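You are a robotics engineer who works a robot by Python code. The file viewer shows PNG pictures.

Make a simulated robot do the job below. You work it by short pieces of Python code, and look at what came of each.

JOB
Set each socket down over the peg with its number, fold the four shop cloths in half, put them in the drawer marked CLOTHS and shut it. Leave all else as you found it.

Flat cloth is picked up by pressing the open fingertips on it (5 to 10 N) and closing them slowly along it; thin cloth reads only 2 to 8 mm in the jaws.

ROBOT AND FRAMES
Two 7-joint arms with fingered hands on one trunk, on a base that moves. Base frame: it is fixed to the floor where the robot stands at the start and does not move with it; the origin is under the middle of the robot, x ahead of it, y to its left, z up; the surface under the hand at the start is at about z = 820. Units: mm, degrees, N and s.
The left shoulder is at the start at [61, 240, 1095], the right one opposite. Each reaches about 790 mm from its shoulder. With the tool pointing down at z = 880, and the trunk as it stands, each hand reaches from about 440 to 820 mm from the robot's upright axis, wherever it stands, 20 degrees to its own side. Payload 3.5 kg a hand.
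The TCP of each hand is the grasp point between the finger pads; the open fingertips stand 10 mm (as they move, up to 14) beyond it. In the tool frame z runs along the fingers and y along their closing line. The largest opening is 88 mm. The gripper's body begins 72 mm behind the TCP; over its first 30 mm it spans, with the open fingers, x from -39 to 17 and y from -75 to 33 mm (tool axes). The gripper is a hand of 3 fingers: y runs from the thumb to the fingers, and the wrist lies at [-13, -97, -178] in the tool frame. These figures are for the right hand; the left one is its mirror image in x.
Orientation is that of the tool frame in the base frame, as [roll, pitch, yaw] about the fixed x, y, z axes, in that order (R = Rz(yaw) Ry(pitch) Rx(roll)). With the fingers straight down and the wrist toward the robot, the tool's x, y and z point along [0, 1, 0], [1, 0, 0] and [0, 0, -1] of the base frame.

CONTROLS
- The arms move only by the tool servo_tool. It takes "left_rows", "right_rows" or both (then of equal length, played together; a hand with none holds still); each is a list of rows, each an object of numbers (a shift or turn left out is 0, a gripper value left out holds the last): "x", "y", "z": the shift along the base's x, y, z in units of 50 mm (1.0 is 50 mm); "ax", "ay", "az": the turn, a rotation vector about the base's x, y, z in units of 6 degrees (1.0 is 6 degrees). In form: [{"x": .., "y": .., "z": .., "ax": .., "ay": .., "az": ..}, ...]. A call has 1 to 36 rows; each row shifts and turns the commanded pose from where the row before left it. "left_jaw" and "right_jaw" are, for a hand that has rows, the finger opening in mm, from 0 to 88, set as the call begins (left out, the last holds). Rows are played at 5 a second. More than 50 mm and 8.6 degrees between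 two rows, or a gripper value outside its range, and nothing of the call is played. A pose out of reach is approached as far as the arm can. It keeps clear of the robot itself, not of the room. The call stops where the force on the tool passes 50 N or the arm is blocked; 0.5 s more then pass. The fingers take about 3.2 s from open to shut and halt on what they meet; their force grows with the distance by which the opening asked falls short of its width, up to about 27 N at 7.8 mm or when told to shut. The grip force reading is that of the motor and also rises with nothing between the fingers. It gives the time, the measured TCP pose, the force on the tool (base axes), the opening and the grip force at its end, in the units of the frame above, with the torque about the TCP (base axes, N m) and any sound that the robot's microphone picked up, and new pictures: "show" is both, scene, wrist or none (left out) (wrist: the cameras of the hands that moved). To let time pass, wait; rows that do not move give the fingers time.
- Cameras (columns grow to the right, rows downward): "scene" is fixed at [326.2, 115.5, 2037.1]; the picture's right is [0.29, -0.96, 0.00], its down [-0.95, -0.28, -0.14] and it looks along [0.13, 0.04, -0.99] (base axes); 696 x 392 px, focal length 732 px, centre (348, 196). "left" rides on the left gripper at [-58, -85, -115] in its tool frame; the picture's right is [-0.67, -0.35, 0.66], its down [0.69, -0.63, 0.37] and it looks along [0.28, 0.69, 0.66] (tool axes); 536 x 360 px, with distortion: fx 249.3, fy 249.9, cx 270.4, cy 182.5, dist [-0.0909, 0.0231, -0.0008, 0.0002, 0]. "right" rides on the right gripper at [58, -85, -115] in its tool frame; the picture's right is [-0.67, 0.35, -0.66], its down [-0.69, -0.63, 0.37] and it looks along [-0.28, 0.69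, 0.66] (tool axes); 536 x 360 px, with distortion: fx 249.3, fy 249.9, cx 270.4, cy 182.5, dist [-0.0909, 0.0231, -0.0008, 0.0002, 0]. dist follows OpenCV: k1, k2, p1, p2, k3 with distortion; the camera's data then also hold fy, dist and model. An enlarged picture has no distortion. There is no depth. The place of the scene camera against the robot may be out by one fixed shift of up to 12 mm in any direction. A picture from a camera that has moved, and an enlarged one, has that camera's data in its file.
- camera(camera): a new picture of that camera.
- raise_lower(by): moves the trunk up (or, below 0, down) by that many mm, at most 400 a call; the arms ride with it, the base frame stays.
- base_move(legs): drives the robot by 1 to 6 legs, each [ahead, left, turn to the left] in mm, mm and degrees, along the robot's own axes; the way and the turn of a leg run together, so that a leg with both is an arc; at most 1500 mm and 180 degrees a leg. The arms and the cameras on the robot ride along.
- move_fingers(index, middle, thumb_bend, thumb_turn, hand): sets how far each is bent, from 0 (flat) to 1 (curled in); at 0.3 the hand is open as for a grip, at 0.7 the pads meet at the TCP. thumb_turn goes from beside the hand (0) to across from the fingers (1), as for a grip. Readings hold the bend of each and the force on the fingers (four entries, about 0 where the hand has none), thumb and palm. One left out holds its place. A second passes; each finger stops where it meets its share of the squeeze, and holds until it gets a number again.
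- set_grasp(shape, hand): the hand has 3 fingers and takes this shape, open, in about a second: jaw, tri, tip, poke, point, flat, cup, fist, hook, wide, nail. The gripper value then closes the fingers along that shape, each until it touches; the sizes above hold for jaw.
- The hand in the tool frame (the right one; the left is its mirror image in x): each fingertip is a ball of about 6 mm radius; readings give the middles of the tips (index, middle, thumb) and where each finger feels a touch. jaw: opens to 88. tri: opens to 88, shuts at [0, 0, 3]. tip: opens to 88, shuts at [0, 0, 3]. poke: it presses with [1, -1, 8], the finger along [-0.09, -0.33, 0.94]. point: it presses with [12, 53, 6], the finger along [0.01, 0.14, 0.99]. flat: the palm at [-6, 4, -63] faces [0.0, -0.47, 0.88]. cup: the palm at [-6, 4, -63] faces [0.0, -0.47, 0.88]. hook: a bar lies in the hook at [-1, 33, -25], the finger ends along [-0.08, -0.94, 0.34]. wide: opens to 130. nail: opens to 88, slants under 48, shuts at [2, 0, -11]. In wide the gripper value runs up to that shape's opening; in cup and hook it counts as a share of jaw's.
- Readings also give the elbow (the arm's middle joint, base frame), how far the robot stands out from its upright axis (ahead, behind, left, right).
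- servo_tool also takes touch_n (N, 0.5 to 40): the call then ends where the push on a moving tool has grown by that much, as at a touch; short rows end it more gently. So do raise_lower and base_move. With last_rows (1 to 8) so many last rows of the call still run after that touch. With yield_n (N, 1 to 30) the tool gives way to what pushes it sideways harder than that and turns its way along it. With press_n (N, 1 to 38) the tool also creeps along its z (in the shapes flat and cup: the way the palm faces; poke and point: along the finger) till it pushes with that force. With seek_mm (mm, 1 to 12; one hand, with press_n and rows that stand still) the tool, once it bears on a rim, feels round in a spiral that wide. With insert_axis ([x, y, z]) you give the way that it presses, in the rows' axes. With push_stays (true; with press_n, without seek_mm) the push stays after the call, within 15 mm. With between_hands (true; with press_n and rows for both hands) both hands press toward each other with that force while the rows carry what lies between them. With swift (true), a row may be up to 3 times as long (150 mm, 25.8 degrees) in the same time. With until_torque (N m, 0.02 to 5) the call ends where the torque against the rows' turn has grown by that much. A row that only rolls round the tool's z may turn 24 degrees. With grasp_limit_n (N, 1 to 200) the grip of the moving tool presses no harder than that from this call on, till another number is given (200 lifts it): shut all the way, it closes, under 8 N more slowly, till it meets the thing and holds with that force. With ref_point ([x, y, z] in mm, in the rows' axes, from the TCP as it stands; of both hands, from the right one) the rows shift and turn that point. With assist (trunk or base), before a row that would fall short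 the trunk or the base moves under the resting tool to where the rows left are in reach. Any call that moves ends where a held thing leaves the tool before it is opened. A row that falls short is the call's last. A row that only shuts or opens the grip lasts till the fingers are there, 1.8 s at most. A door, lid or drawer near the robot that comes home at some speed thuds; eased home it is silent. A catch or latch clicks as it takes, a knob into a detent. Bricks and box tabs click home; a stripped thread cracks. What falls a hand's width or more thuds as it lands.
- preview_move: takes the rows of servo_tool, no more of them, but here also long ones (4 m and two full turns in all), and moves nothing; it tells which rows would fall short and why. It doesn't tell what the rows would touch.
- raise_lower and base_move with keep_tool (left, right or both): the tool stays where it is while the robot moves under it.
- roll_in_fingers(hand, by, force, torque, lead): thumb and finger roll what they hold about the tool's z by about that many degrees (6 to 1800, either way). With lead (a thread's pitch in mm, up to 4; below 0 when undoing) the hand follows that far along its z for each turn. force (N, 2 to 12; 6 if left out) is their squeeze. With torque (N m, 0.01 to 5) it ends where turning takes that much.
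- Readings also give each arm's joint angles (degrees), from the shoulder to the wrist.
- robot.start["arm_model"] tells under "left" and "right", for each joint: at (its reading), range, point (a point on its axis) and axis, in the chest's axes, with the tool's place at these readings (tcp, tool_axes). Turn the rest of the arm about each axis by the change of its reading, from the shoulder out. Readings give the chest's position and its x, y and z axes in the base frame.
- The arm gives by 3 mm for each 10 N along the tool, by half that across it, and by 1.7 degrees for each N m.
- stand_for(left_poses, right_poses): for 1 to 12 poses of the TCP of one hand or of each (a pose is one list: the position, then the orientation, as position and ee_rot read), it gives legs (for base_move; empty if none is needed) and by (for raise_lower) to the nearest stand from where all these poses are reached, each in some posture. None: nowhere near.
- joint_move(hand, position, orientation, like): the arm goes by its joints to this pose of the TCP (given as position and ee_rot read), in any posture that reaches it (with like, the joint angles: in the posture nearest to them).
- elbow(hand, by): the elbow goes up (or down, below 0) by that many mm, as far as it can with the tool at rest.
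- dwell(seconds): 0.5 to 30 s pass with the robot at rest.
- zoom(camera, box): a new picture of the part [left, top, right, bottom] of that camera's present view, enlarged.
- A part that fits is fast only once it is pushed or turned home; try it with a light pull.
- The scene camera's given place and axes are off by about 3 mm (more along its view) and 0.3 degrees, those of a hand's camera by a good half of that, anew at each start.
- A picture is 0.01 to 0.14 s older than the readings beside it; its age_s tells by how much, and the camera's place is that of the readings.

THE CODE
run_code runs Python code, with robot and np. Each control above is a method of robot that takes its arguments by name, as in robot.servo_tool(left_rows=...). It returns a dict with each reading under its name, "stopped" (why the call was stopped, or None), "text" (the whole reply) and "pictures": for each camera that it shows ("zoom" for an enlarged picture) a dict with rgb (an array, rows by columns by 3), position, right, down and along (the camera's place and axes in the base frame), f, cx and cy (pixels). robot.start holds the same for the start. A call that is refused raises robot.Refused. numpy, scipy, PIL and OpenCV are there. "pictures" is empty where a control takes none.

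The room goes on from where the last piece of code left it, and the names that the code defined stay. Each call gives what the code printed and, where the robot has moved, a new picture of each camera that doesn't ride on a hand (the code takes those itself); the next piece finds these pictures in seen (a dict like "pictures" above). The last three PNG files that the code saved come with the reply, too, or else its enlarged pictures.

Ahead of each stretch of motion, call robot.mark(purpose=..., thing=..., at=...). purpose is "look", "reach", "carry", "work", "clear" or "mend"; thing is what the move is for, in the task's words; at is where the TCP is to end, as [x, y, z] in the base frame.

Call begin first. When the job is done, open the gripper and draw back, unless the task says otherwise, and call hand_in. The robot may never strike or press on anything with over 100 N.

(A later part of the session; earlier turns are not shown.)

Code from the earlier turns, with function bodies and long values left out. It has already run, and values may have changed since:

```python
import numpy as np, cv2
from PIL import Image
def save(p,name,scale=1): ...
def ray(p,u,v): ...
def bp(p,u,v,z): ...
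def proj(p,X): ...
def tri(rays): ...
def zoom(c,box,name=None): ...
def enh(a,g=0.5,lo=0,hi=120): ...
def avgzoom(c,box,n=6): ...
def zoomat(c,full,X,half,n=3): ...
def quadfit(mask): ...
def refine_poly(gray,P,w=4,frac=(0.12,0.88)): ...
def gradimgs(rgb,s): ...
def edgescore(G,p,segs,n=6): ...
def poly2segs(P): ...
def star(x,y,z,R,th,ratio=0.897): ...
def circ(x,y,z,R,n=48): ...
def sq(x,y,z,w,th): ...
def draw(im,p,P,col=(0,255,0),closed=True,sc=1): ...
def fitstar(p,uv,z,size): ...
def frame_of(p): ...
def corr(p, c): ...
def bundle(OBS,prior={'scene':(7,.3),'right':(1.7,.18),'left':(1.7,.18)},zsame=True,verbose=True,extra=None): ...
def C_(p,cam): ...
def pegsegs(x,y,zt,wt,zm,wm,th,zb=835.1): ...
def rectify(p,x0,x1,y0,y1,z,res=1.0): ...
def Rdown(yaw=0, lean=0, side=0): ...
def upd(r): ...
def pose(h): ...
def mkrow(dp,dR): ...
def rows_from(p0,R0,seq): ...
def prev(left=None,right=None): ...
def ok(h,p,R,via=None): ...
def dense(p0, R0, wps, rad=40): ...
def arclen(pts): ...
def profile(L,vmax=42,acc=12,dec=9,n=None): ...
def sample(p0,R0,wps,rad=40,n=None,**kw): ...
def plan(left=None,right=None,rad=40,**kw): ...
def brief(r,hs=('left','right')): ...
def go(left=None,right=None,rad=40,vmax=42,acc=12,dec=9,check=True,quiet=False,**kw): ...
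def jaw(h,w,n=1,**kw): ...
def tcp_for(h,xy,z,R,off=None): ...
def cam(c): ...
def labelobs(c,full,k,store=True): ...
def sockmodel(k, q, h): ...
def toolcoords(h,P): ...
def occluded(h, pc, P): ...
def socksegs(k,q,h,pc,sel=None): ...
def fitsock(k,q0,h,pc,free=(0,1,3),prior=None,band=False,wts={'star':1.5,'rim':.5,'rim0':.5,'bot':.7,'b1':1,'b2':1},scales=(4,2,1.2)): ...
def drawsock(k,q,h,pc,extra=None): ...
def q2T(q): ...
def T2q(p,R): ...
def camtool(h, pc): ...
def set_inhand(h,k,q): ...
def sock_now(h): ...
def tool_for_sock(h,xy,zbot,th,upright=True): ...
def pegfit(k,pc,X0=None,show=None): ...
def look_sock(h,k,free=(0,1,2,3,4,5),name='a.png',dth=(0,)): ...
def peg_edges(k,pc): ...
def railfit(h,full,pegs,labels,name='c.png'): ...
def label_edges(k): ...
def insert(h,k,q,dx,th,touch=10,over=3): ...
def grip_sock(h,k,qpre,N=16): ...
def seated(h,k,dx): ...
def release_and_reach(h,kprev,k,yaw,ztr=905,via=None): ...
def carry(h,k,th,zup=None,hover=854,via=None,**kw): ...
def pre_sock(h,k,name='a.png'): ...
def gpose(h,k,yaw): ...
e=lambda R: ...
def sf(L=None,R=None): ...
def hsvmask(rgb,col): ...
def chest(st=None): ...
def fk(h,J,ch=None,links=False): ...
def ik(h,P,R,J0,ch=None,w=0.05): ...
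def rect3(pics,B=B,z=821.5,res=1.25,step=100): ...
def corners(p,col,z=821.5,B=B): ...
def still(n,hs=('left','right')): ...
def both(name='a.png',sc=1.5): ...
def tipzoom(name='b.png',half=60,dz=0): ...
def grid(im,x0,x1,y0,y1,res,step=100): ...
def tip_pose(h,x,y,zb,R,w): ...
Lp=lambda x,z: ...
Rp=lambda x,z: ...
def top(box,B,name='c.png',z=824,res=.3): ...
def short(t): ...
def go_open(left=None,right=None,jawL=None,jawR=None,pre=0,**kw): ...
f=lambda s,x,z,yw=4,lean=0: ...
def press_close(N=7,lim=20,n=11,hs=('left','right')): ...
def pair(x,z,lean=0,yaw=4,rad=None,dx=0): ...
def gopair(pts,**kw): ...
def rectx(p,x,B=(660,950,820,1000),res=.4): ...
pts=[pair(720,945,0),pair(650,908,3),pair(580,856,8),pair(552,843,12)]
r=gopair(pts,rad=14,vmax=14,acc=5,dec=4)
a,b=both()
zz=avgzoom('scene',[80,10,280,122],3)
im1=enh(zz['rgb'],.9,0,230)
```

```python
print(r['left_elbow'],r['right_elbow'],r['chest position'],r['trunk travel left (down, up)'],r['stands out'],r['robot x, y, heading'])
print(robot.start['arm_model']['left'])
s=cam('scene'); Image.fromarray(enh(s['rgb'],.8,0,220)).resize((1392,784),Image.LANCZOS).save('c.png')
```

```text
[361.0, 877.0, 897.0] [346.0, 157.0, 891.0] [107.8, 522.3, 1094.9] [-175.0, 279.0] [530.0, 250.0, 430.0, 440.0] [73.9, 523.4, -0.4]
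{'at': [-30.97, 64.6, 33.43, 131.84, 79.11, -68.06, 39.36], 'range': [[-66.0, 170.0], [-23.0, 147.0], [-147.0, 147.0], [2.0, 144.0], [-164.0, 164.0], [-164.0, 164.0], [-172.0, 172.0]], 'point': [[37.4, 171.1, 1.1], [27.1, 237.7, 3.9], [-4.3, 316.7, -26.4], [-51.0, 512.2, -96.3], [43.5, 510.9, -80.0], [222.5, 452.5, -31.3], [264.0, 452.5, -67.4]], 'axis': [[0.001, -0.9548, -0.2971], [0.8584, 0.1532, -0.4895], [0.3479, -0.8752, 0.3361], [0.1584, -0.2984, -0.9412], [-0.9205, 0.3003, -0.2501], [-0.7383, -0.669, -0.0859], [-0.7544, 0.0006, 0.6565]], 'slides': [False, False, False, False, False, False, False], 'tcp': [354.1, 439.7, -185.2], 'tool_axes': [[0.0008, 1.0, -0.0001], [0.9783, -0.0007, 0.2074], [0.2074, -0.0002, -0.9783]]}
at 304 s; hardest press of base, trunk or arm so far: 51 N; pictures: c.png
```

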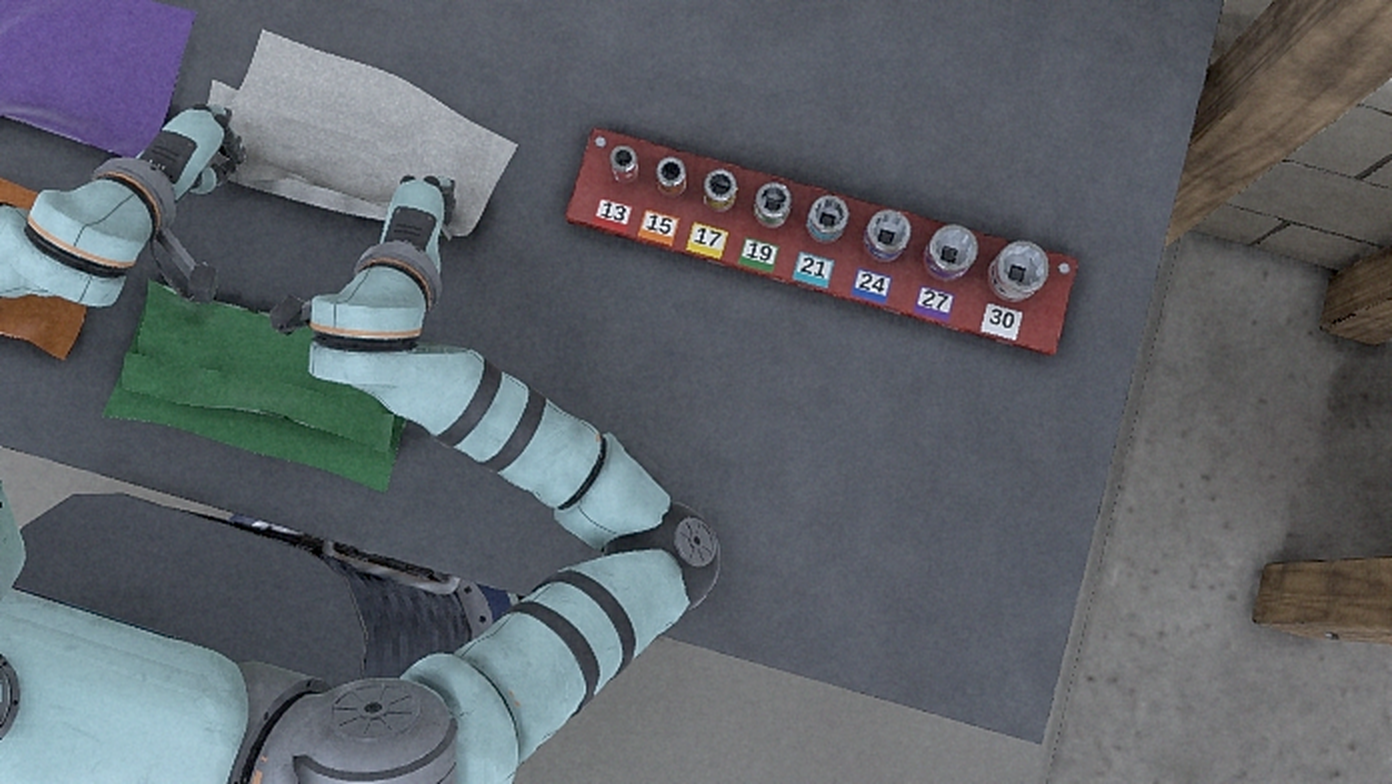

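```python
for h,J in (('right',[47.3,36.8,-44.7,127.2,48.4,-115.0,100.5]),('right',[48.8,39.1,-53.6,142.8,69.6,-141.0,129.4]),('right',[53.9,46.5,-75.0,136.8,11.8,-116.3,126.0]),('left',r['left_joint angles']),('right',r['right_joint angles'])):
    P,Rt,pts=fk(h,J,links=True); print(h,np.round(P),np.round(pts[3:6]).tolist())
robot.mark(purpose='mend',thing='elbows off the bench',at=[566,603,854])
r=upd(robot.elbow(hand='left',by=70)); print(r['left_elbow'],r['left_position'],r['left_joint angles'],r['stopped'])
r=upd(robot.elbow(hand='right',by=70)); print(r['right_elbow'],r['right_position'],r['right_joint angles'],r['stopped'])
print(robot.preview_move(left_rows=[dict(x=-.2,z=-.2)])['text'])
a,b=both()
```

```text
right [561. 429. 843.] [[350.0, 149.0, 897.0], [393.0, 232.0, 919.0], [431.0, 406.0, 997.0]]
right [460. 430. 842.] [[353.0, 142.0, 904.0], [368.0, 233.0, 929.0], [350.0, 409.0, 1011.0]]
right [531. 429. 861.] [[359.0, 118.0, 933.0], [369.0, 212.0, 921.0], [343.0, 405.0, 935.0]]
left [564. 601. 856.] [[362.0, 875.0, 898.0], [403.0, 793.0, 925.0], [437.0, 622.0, 1013.0]]
right [560. 424. 850.] [[347.0, 155.0, 890.0], [392.0, 235.0, 918.0], [434.0, 402.0, 1008.0]]
[394.0, 904.0, 961.0] [565.9, 603.0, 854.1] [60.8, 43.9, -56.1, 127.0, 57.4, -114.7, 114.1] None
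[378.0, 128.0, 956.0] [562.1, 426.0, 848.7] [57.8, 45.5, -54.3, 128.0, 55.7, -112.2, 110.7] None
every row is in reach
left fingertips at the last pose, as now bent (base frame): [[558.0, 599.0, 841.0], [561.0, 612.0, 842.0], [547.0, 604.0, 840.0]]
at 306 s; hardest press of base, trunk or arm so far: 51 N; pictures: scene, a.png
```

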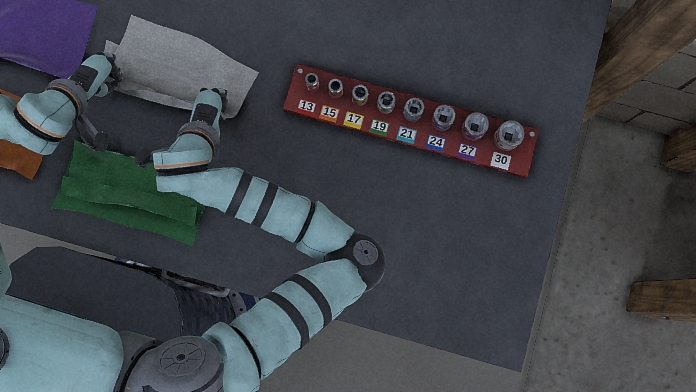

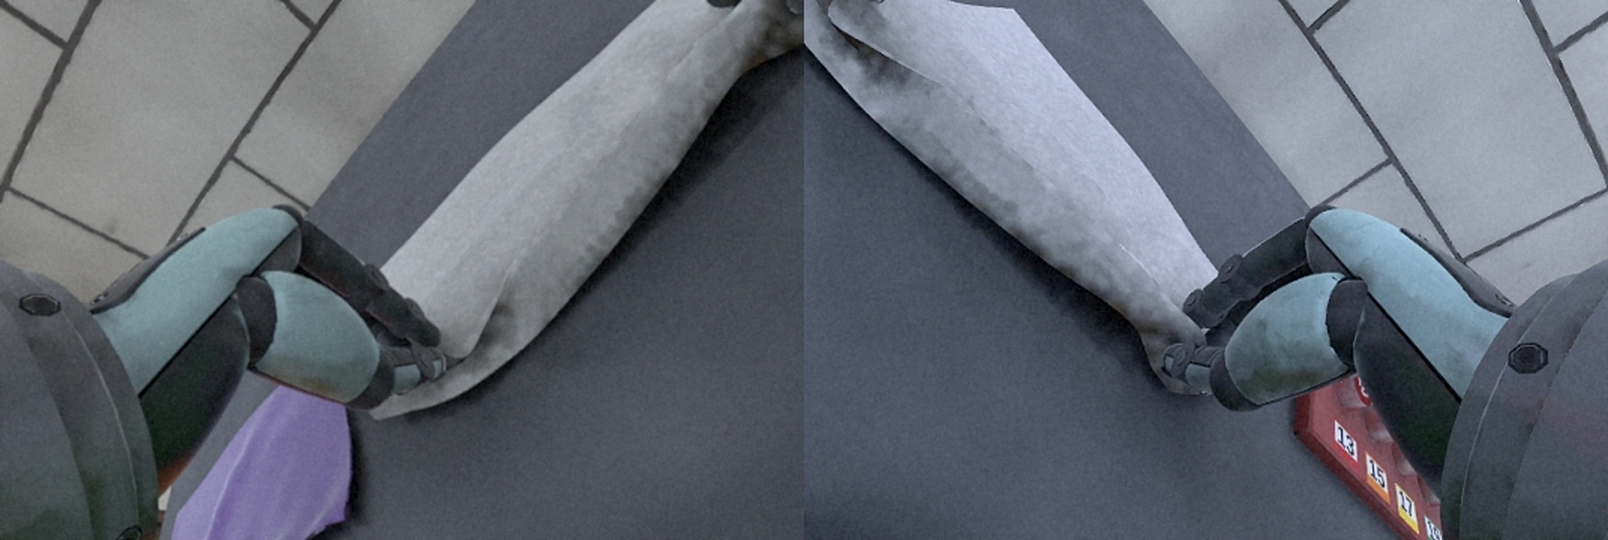

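```python
_brief=brief
def brief(r,hs=('left','right')):
    _brief(r,hs); print('  elbows',r['left_elbow'],r['right_elbow'])
robot.mark(purpose='work',thing='white shop cloth',at=[555,515,843])
r=gopair([pair(555,843,10)],vmax=8,acc=4,dec=4,quiet=True); print(r['left_elbow'],r['right_elbow'],r['stopped'])
robot.mark(purpose='clear',thing='white shop cloth',at=[560,515,915])
pts=[pair(555,847,10),pair(556,880,4),pair(560,915,0.6)]
r=go_open(left=[p[0] for p in pts],right=[p[1] for p in pts],jawL=48,jawR=48,pre=5,rad=20,vmax=16,acc=4,dec=6)
a,b=both()
zz=avgzoom('scene',[80,10,280,122],3); im1=enh(zz['rgb'],.9,0,230)
Image.fromarray(im1).resize((1392,784),Image.LANCZOS).save('b.png')
Image.fromarray(enh(rect3([a,b],B=(480,760,350,680),z=826,res=.45,step=50),1,0,230)).save('c.png')
```

```text
[387.0, 907.0, 954.0] [375.0, 128.0, 950.0] None
t 311.4 stopped: None
  left [559.7, 603.8, 915.3] [179.2, -0.3, 85.6] F [0.4, -1.0, -0.1] w 47.5 gf 0.1 J [72.0, 45.9, -50.3, 125.1, 86.4, -124.4, 118.3]
  right [559.6, 426.7, 914.1] [179.6, -0.2, 94.3] F [-1.4, 0.4, 1.7] w 47.5 gf 0.0 J [69.5, 47.2, -47.7, 125.8, 85.8, -123.1, 115.1]
  > left joints allow a turn about the tool's z of: [150.0, -30.0]
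  > right joints allow a turn about the tool's z of: [40.0, -150.0]
  > hardest press of base, trunk or arm so far: 51 N
  > stops so far: 1
  elbows [422.0, 897.0, 1016.0] [410.0, 136.0, 1009.0]
at 311 s; hardest press of base, trunk or arm so far: 51 N; pictures: scene, a.png, b.png, c.png
```

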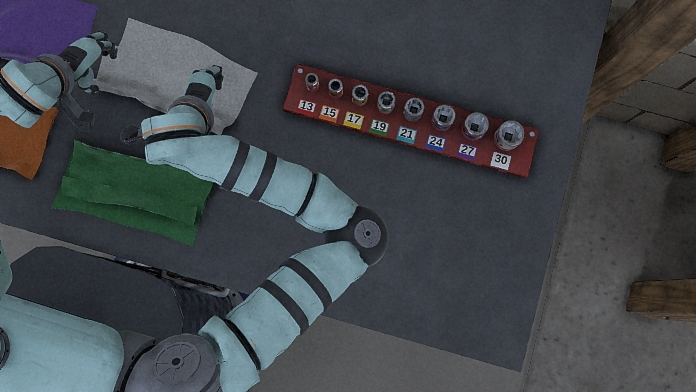

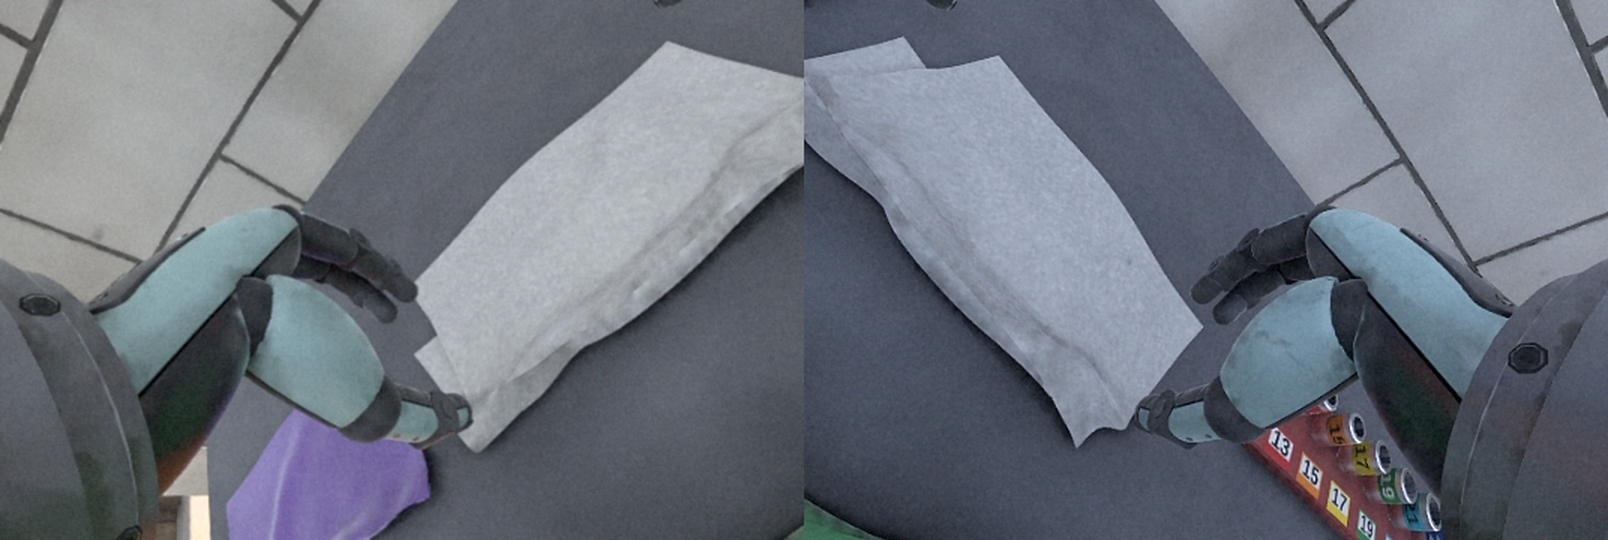

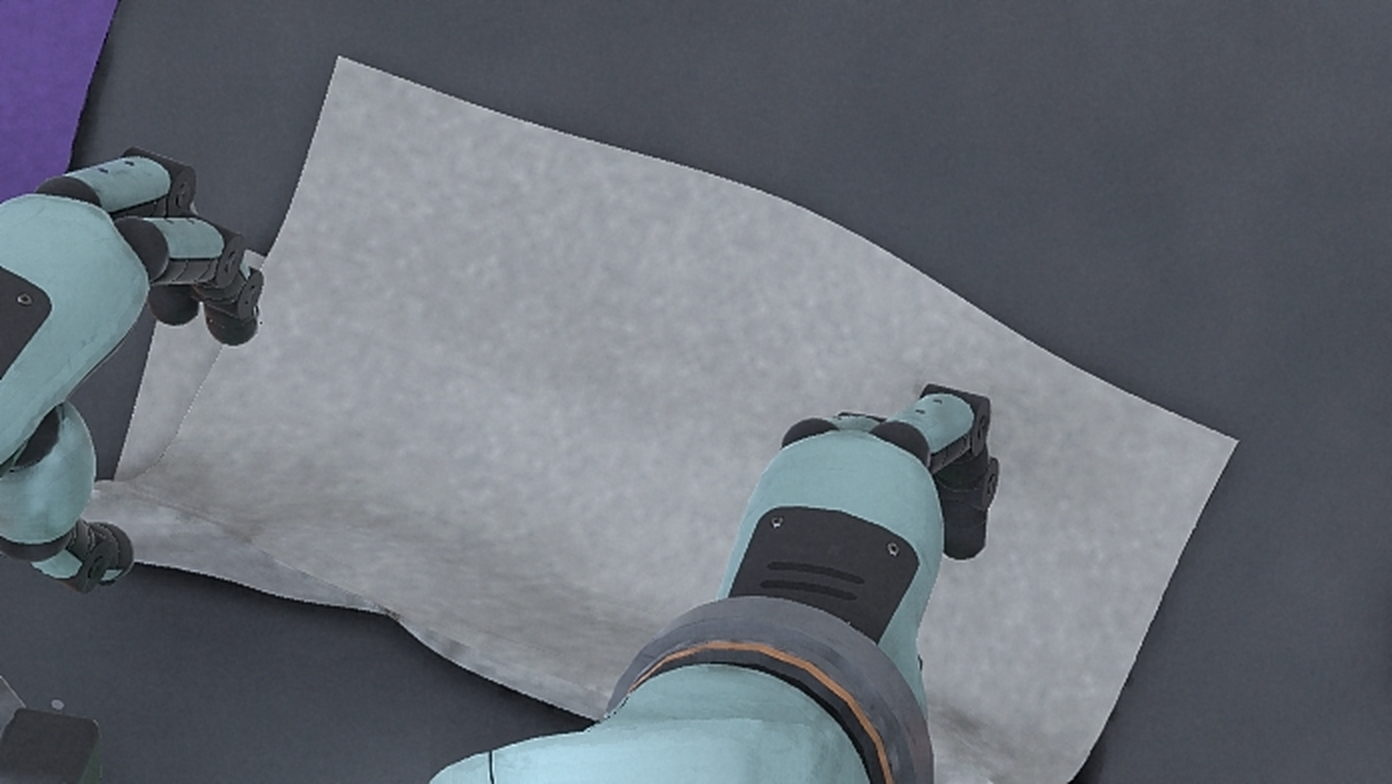

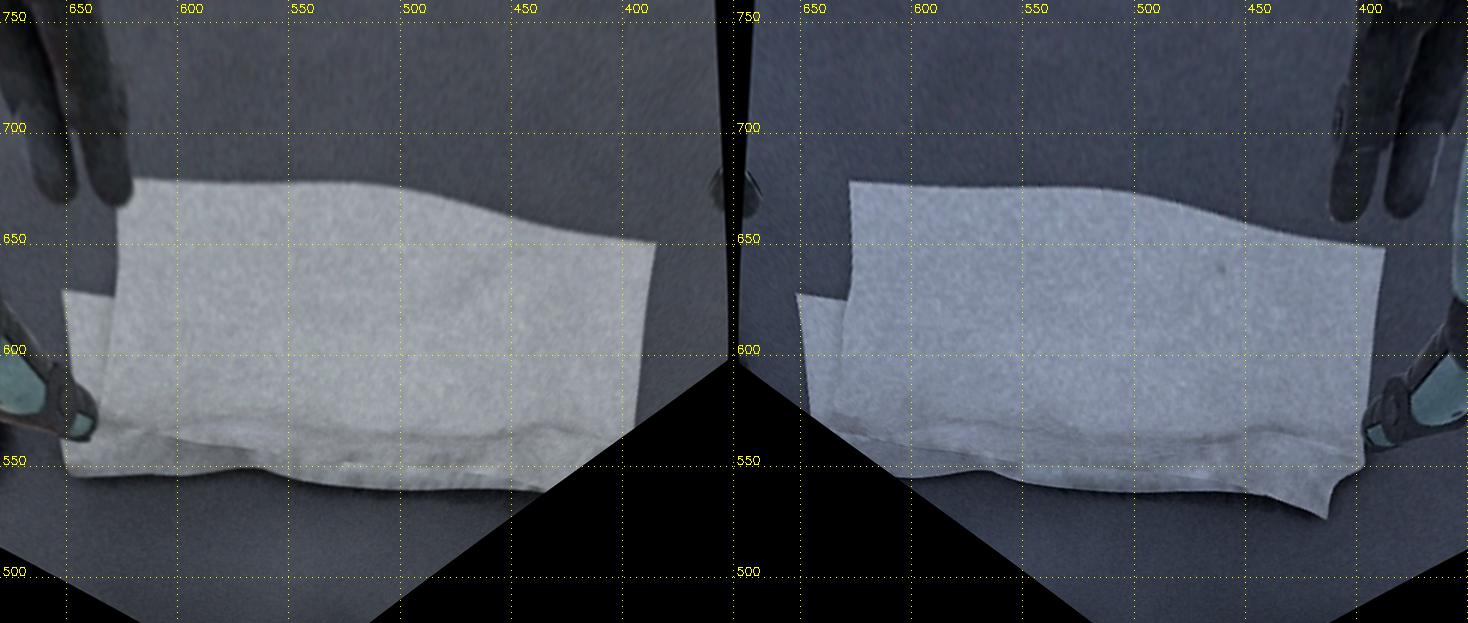

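```python
X=np.array([558,610,832.])
z1=zoomat('left',a,X,45,6); z2=zoomat('right',b,X+[0,-10,0],40,6)
i1=enh(z1['rgb'],1.3,30,220); i2=enh(z2['rgb'],1.3,30,200)
Image.fromarray(i1).resize((i1.shape[1]*2,i1.shape[0]*2),Image.LANCZOS).save('a.png')
Image.fromarray(i2).resize((i2.shape[1]*2,i2.shape[0]*2),Image.LANCZOS).save('b.png')
zz=avgzoom('scene',[80,55,196,120],8); im1=enh(zz['rgb'],1.2,30,220)
Image.fromarray(im1).resize((1392,784),Image.LANCZOS).save('c.png')
```

```text
at 311 s; hardest press of base, trunk or arm so far: 51 N; pictures: a.png, b.png, c.png
```

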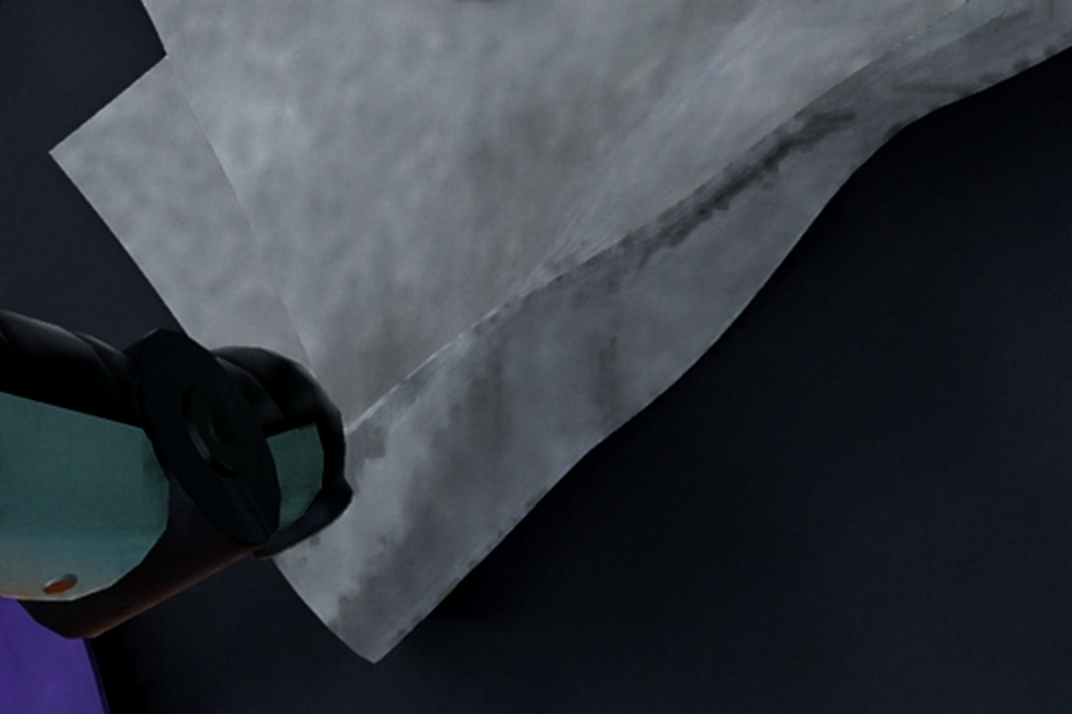

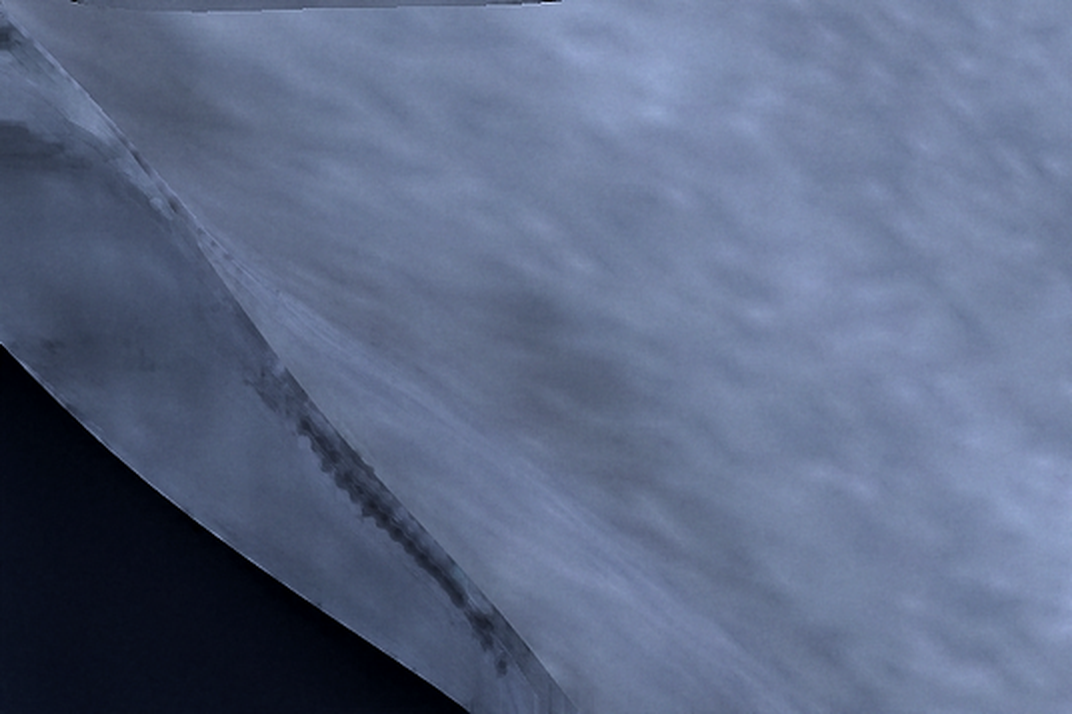

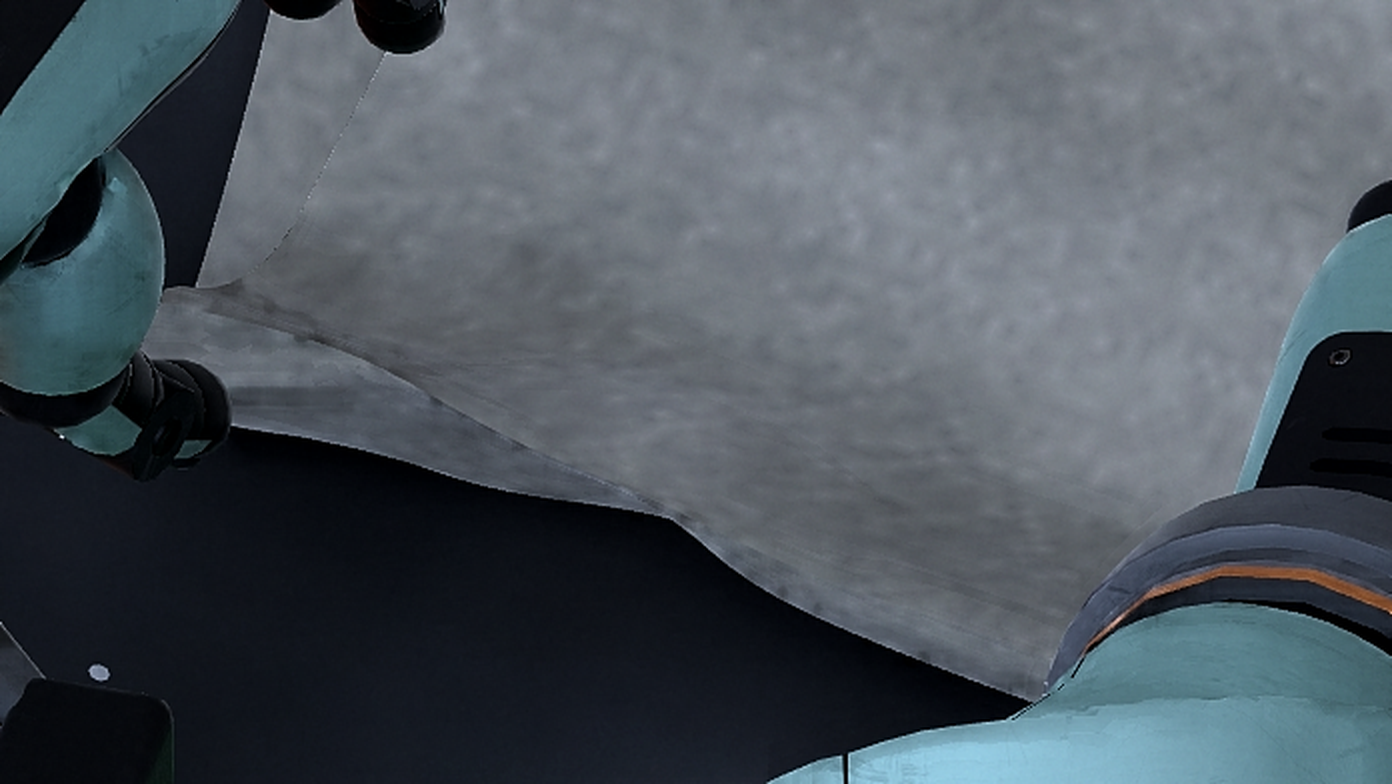

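```python
robot.mark(purpose='mend',thing='white shop cloth',at=[555,518,833])
RL,RR=Rdown(-4,3.1),Rdown(4,7.7)
L=[(np.array([563,607,870.]),RL),(np.array([563,607,846.]),RL)]
R=[(np.array([546,430,870.]),RR),(np.array([546,430,846.]),RR)]
r=go_open(left=L,right=R,jawL=48,jawR=42,rad=15,vmax=14,acc=6,dec=4)
a,b=both(); tipzoom('b.png',70)
zz=avgzoom('scene',[80,50,280,162],3); im1=enh(zz['rgb'],1.1,20,230)
Image.fromarray(im1).resize((1392,784),Image.LANCZOS).save('c.png')
```

```text
t 313.4 stopped: None
  left [563.1, 606.5, 845.4] [177.2, -0.1, 86.2] F [0.2, -0.4, 1.3] w 47.5 gf 0.1 J [61.9, 43.8, -54.1, 123.5, 67.1, -115.0, 111.9]
  right [546.0, 429.9, 845.8] [172.7, 0.1, 93.8] F [-1.0, -0.3, 1.0] w 41.9 gf 0.1 J [58.4, 44.8, -54.8, 129.4, 61.0, -116.7, 114.2]
  > left joints allow a turn about the tool's z of: [320.0, -30.0]
  > right joints allow a turn about the tool's z of: [20.0, -320.0]
  > hardest press of base, trunk or arm so far: 51 N
  > stops so far: 1
  elbows [398.0, 902.0, 966.0] [381.0, 131.0, 955.0]
at 313 s; hardest press of base, trunk or arm so far: 51 N; pictures: scene, a.png, b.png, c.png
```

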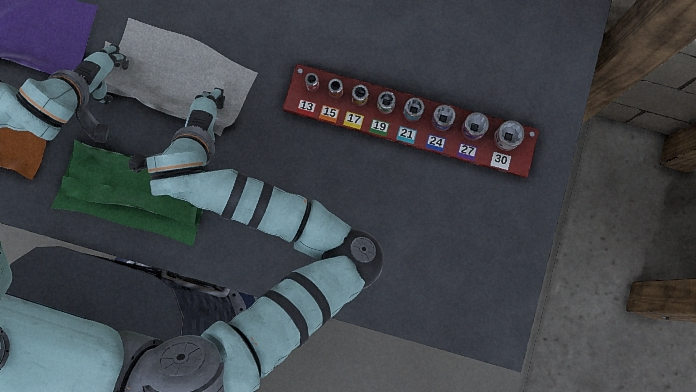

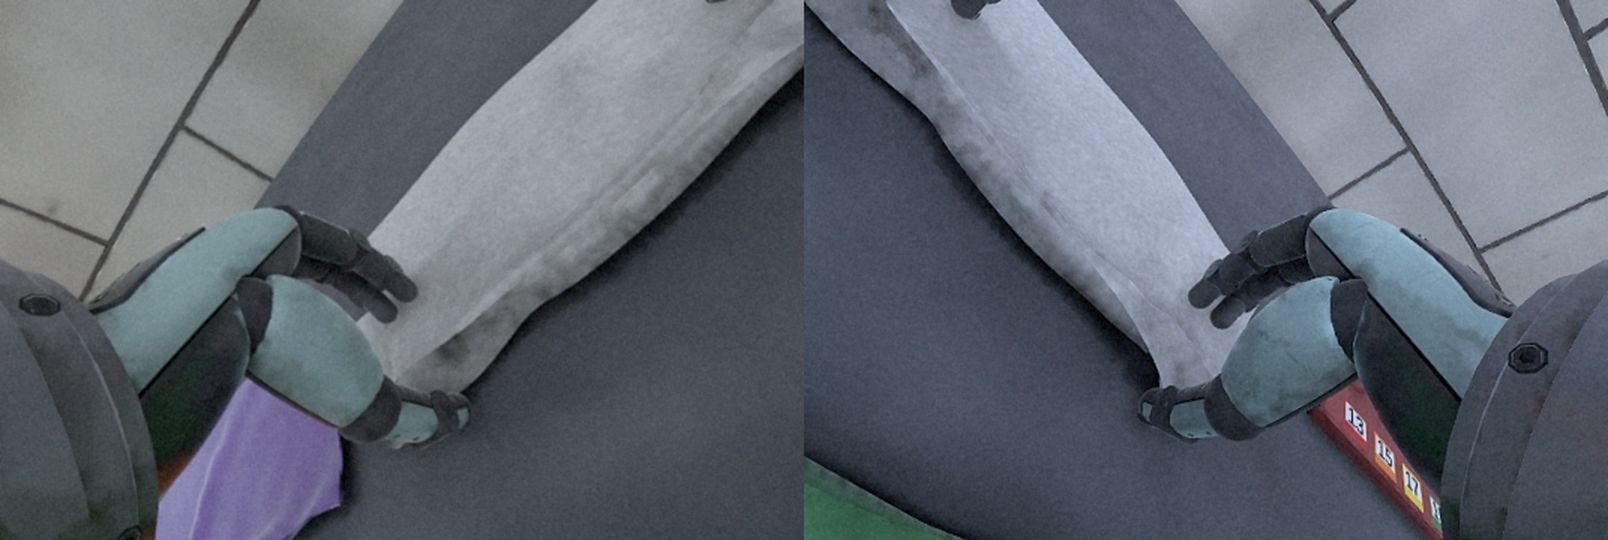

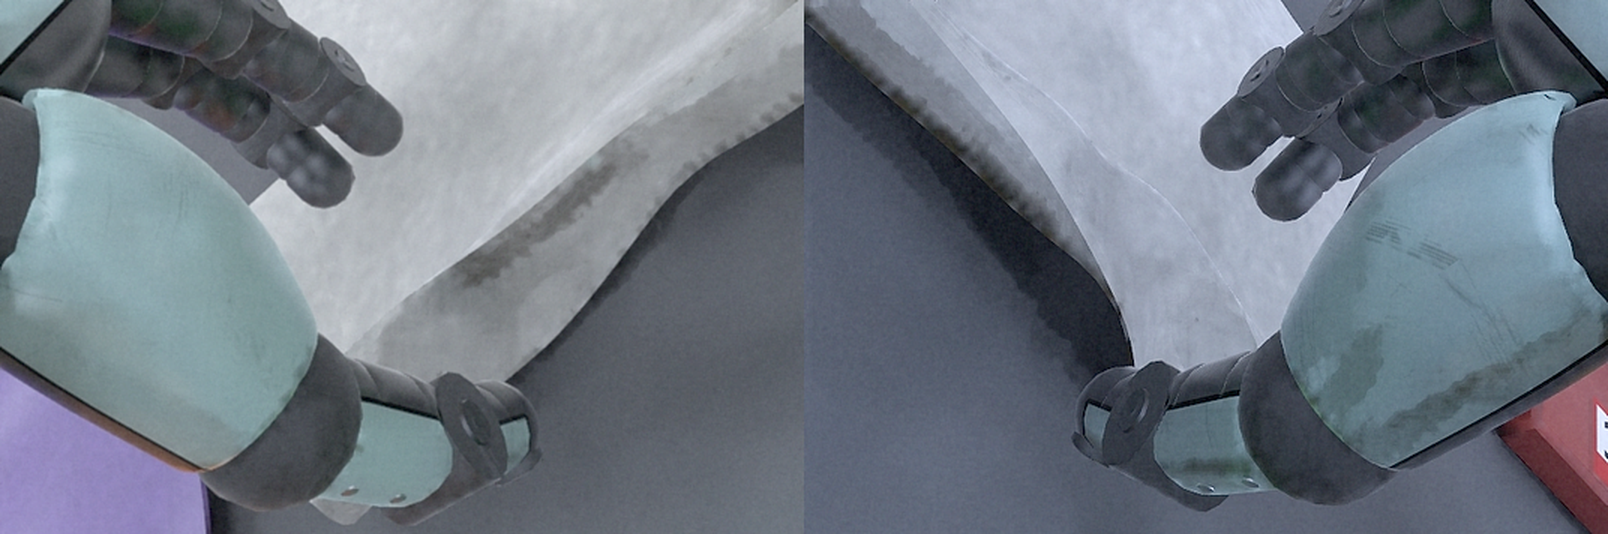

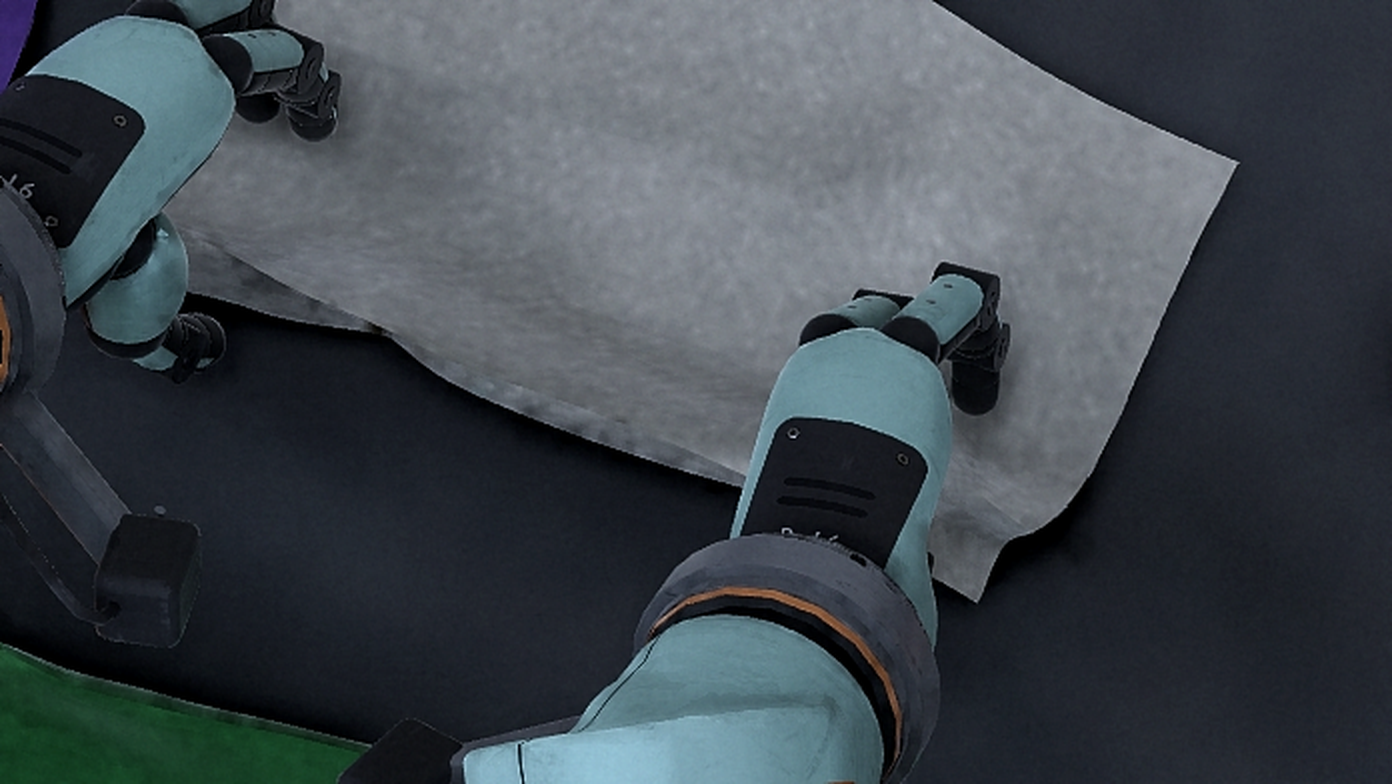

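```python
L=[(np.array([563,607,832.7]),RL)]
R=[(np.array([542,430,842.]),RR),(np.array([542,430,833.3]),RR)]
r=go(left=L,right=R,rad=3,vmax=6,acc=4,dec=3,quiet=True); print(r['left_position'],r['right_position'],r['left_contact_force'],r['right_contact_force'],r['left_elbow'],r['right_elbow'])
Lr=[dict(x=-13/7/50)]*7+[dict(x=0)]*4
Rr=[dict(x=7/7/50,z=1/7/50)]*7+[dict(x=0)]*4
r=upd(robot.servo_tool(left_rows=Lr,right_rows=Rr,left_jaw=0,right_jaw=0,grasp_limit_n=14)); brief(r)
print(r['left_fingertips'],r['right_fingertips'])
a,b=both(); tipzoom('b.png',70)
zz=avgzoom('scene',[80,10,280,140],3); im1=enh(zz['rgb'],1.1,20,230)
Image.fromarray(im1).resize((im1.shape[1]*2,im1.shape[0]*2),Image.LANCZOS).save('c.png')
```

```text
[562.9, 607.1, 832.6] [541.4, 429.6, 834.0] [-0.9, -1.1, 1.7] [-1.5, 0.1, 2.8] [392.0, 904.0, 958.0] [375.0, 129.0, 948.0]
t 317.2 stopped: None
  left [549.6, 607.6, 833.7] [176.7, 0.1, 86.2] F [0.9, -1.0, 1.4] w 0.0 gf 14.2 J [59.4, 43.9, -55.2, 125.8, 64.1, -115.2, 113.3]
  right [548.6, 429.8, 834.4] [172.2, 0.0, 94.2] F [-1.0, -0.4, 2.8] w 0.0 gf 14.1 J [57.1, 44.9, -55.7, 128.3, 57.1, -113.1, 111.9]
  > left joints allow a turn about the tool's z of: [320.0, -30.0]
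  > right joints allow a turn about the tool's z of: [30.0, -320.0]
  > hardest press of base, trunk or arm so far: 51 N
  > stops so far: 1
  elbows [389.0, 906.0, 956.0] [377.0, 130.0, 950.0]
[[-6.9, -0.1, 3.3], [8.7, 1.3, 3.3], [0.7, -10.1, 3.3]] [[5.7, 3.6, 4.0], [-7.3, 2.7, 3.9], [0.5, -9.1, 4.5]]
at 318 s; hardest press of base, trunk or arm so far: 51 N; pictures: scene, a.png, b.png, c.png
```

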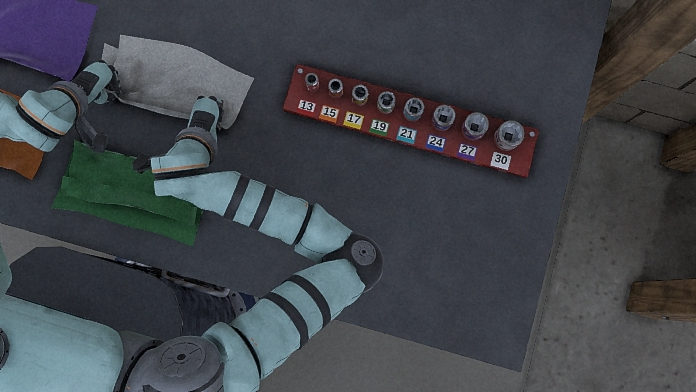

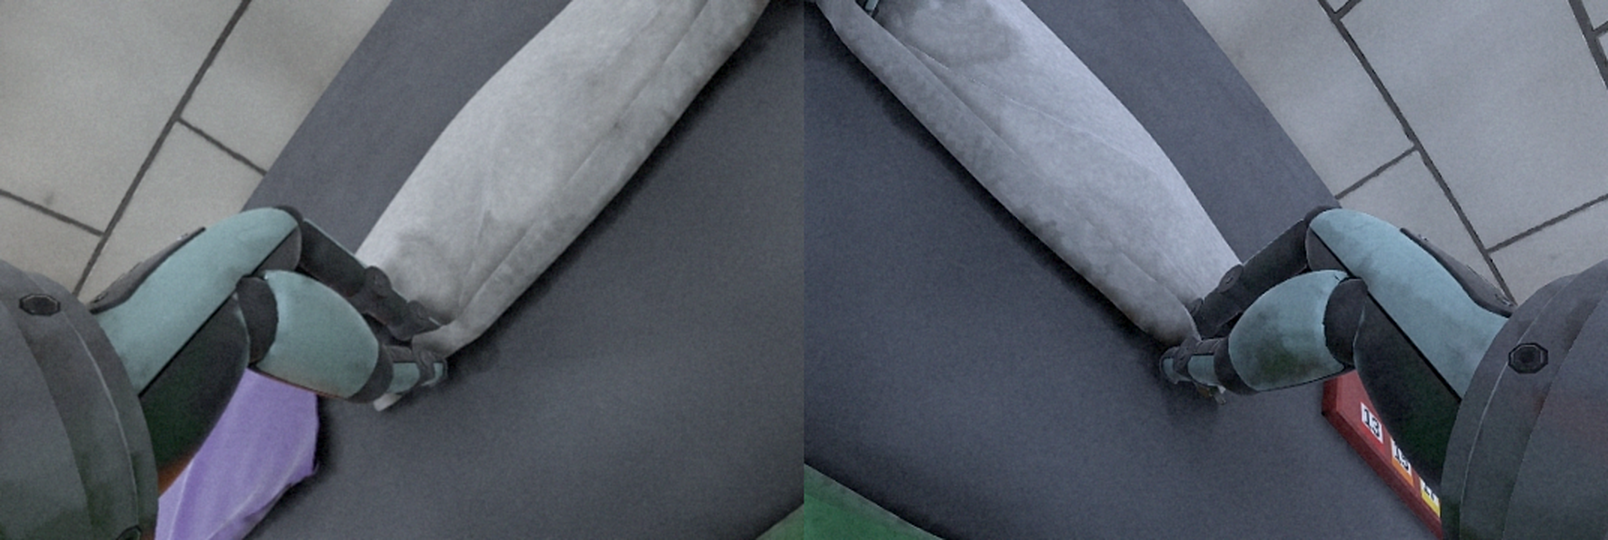

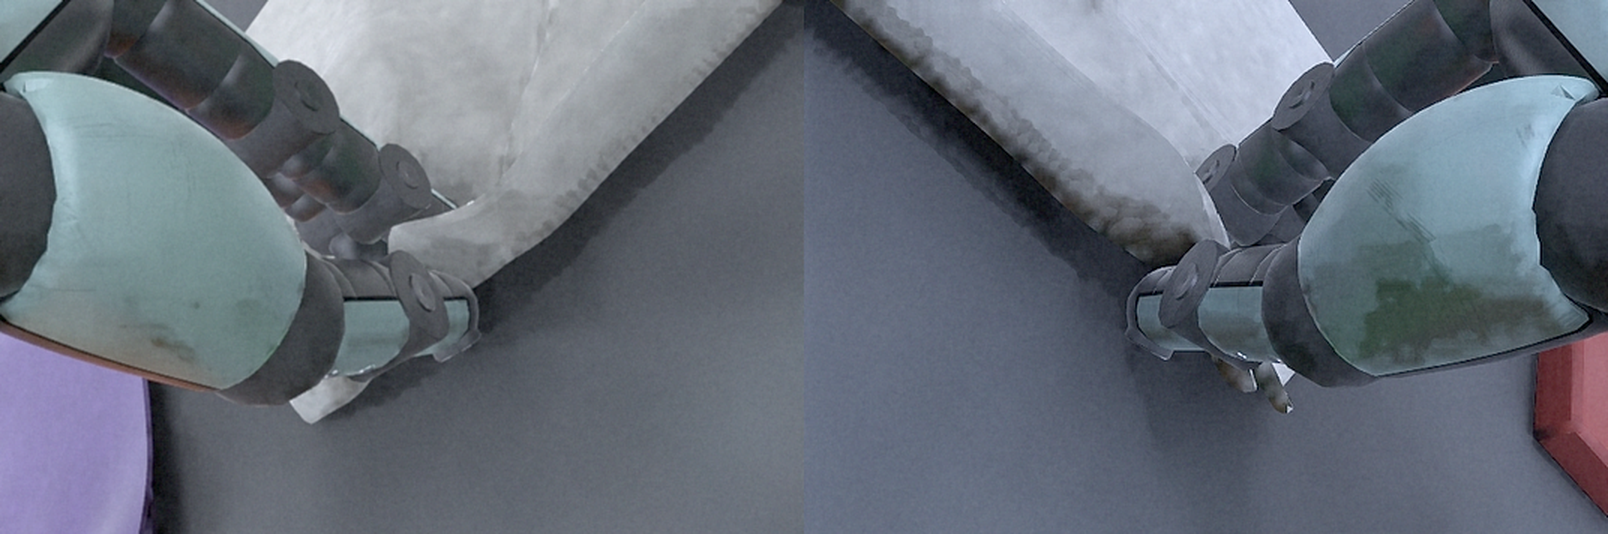

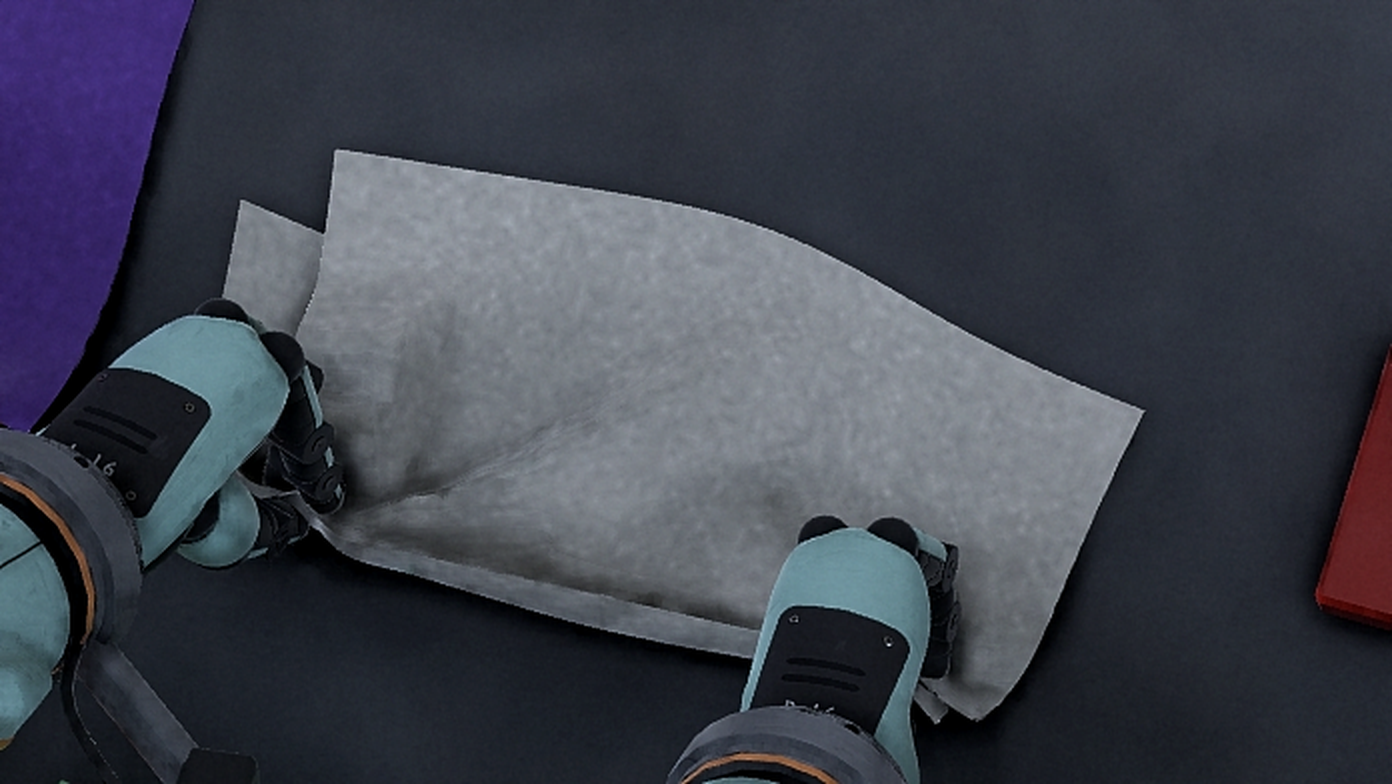

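```python
robot.mark(purpose='mend',thing='white shop cloth',at=[610,518,962])
yl,yr=607,430
r=gopair([pair(552,865,3)],vmax=10,acc=4,dec=5,quiet=True); print(r['left_grip_width'],r['left_finger_force'],r['right_grip_width'],r['right_finger_force'],r['stopped'])
if r['stopped'] is None and min(r['left_finger_force'],r['right_finger_force'])>12:
    r=gopair([pair(575,915,0),pair(610,962,0)],vmax=16,acc=6,dec=6)
a,b=both()
zz=avgzoom('scene',[90,10,290,140],3); im1=enh(zz['rgb'],1,0,230)
Image.fromarray(im1).resize((im1.shape[1]*2,im1.shape[0]*2),Image.LANCZOS).save('b.png')
Image.fromarray(enh(np.hstack([rectx(a,603,B=(370,660,820,1000)),rectx(b,603,B=(370,660,820,1000))]),1,0,230)).save('c.png')
```

```text
0.0 13.7 0.0 14.1 None
t 321.4 stopped: None
  left [610.4, 606.7, 962.2] [179.8, 0.2, 86.2] F [-1.8, -0.8, 0.2] w 0.0 gf 13.8 J [77.5, 44.8, -45.0, 113.7, 90.6, -122.5, 108.8]
  right [609.9, 430.3, 961.4] [-179.9, -0.1, 94.3] F [-1.8, 1.0, 1.2] w 0.0 gf 14.2 J [77.4, 45.7, -45.0, 113.6, 90.7, -121.0, 106.7]
  > left joints allow a turn about the tool's z of: [130.0, -90.0]
  > right joints allow a turn about the tool's z of: [90.0, -130.0]
  > hardest press of base, trunk or arm so far: 51 N
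  > stops so far: 1
  elbows [435.0, 885.0, 1041.0] [429.0, 153.0, 1042.0]
at 322 s; hardest press of base, trunk or arm so far: 51 N; pictures: scene, a.png, b.png, c.png
```

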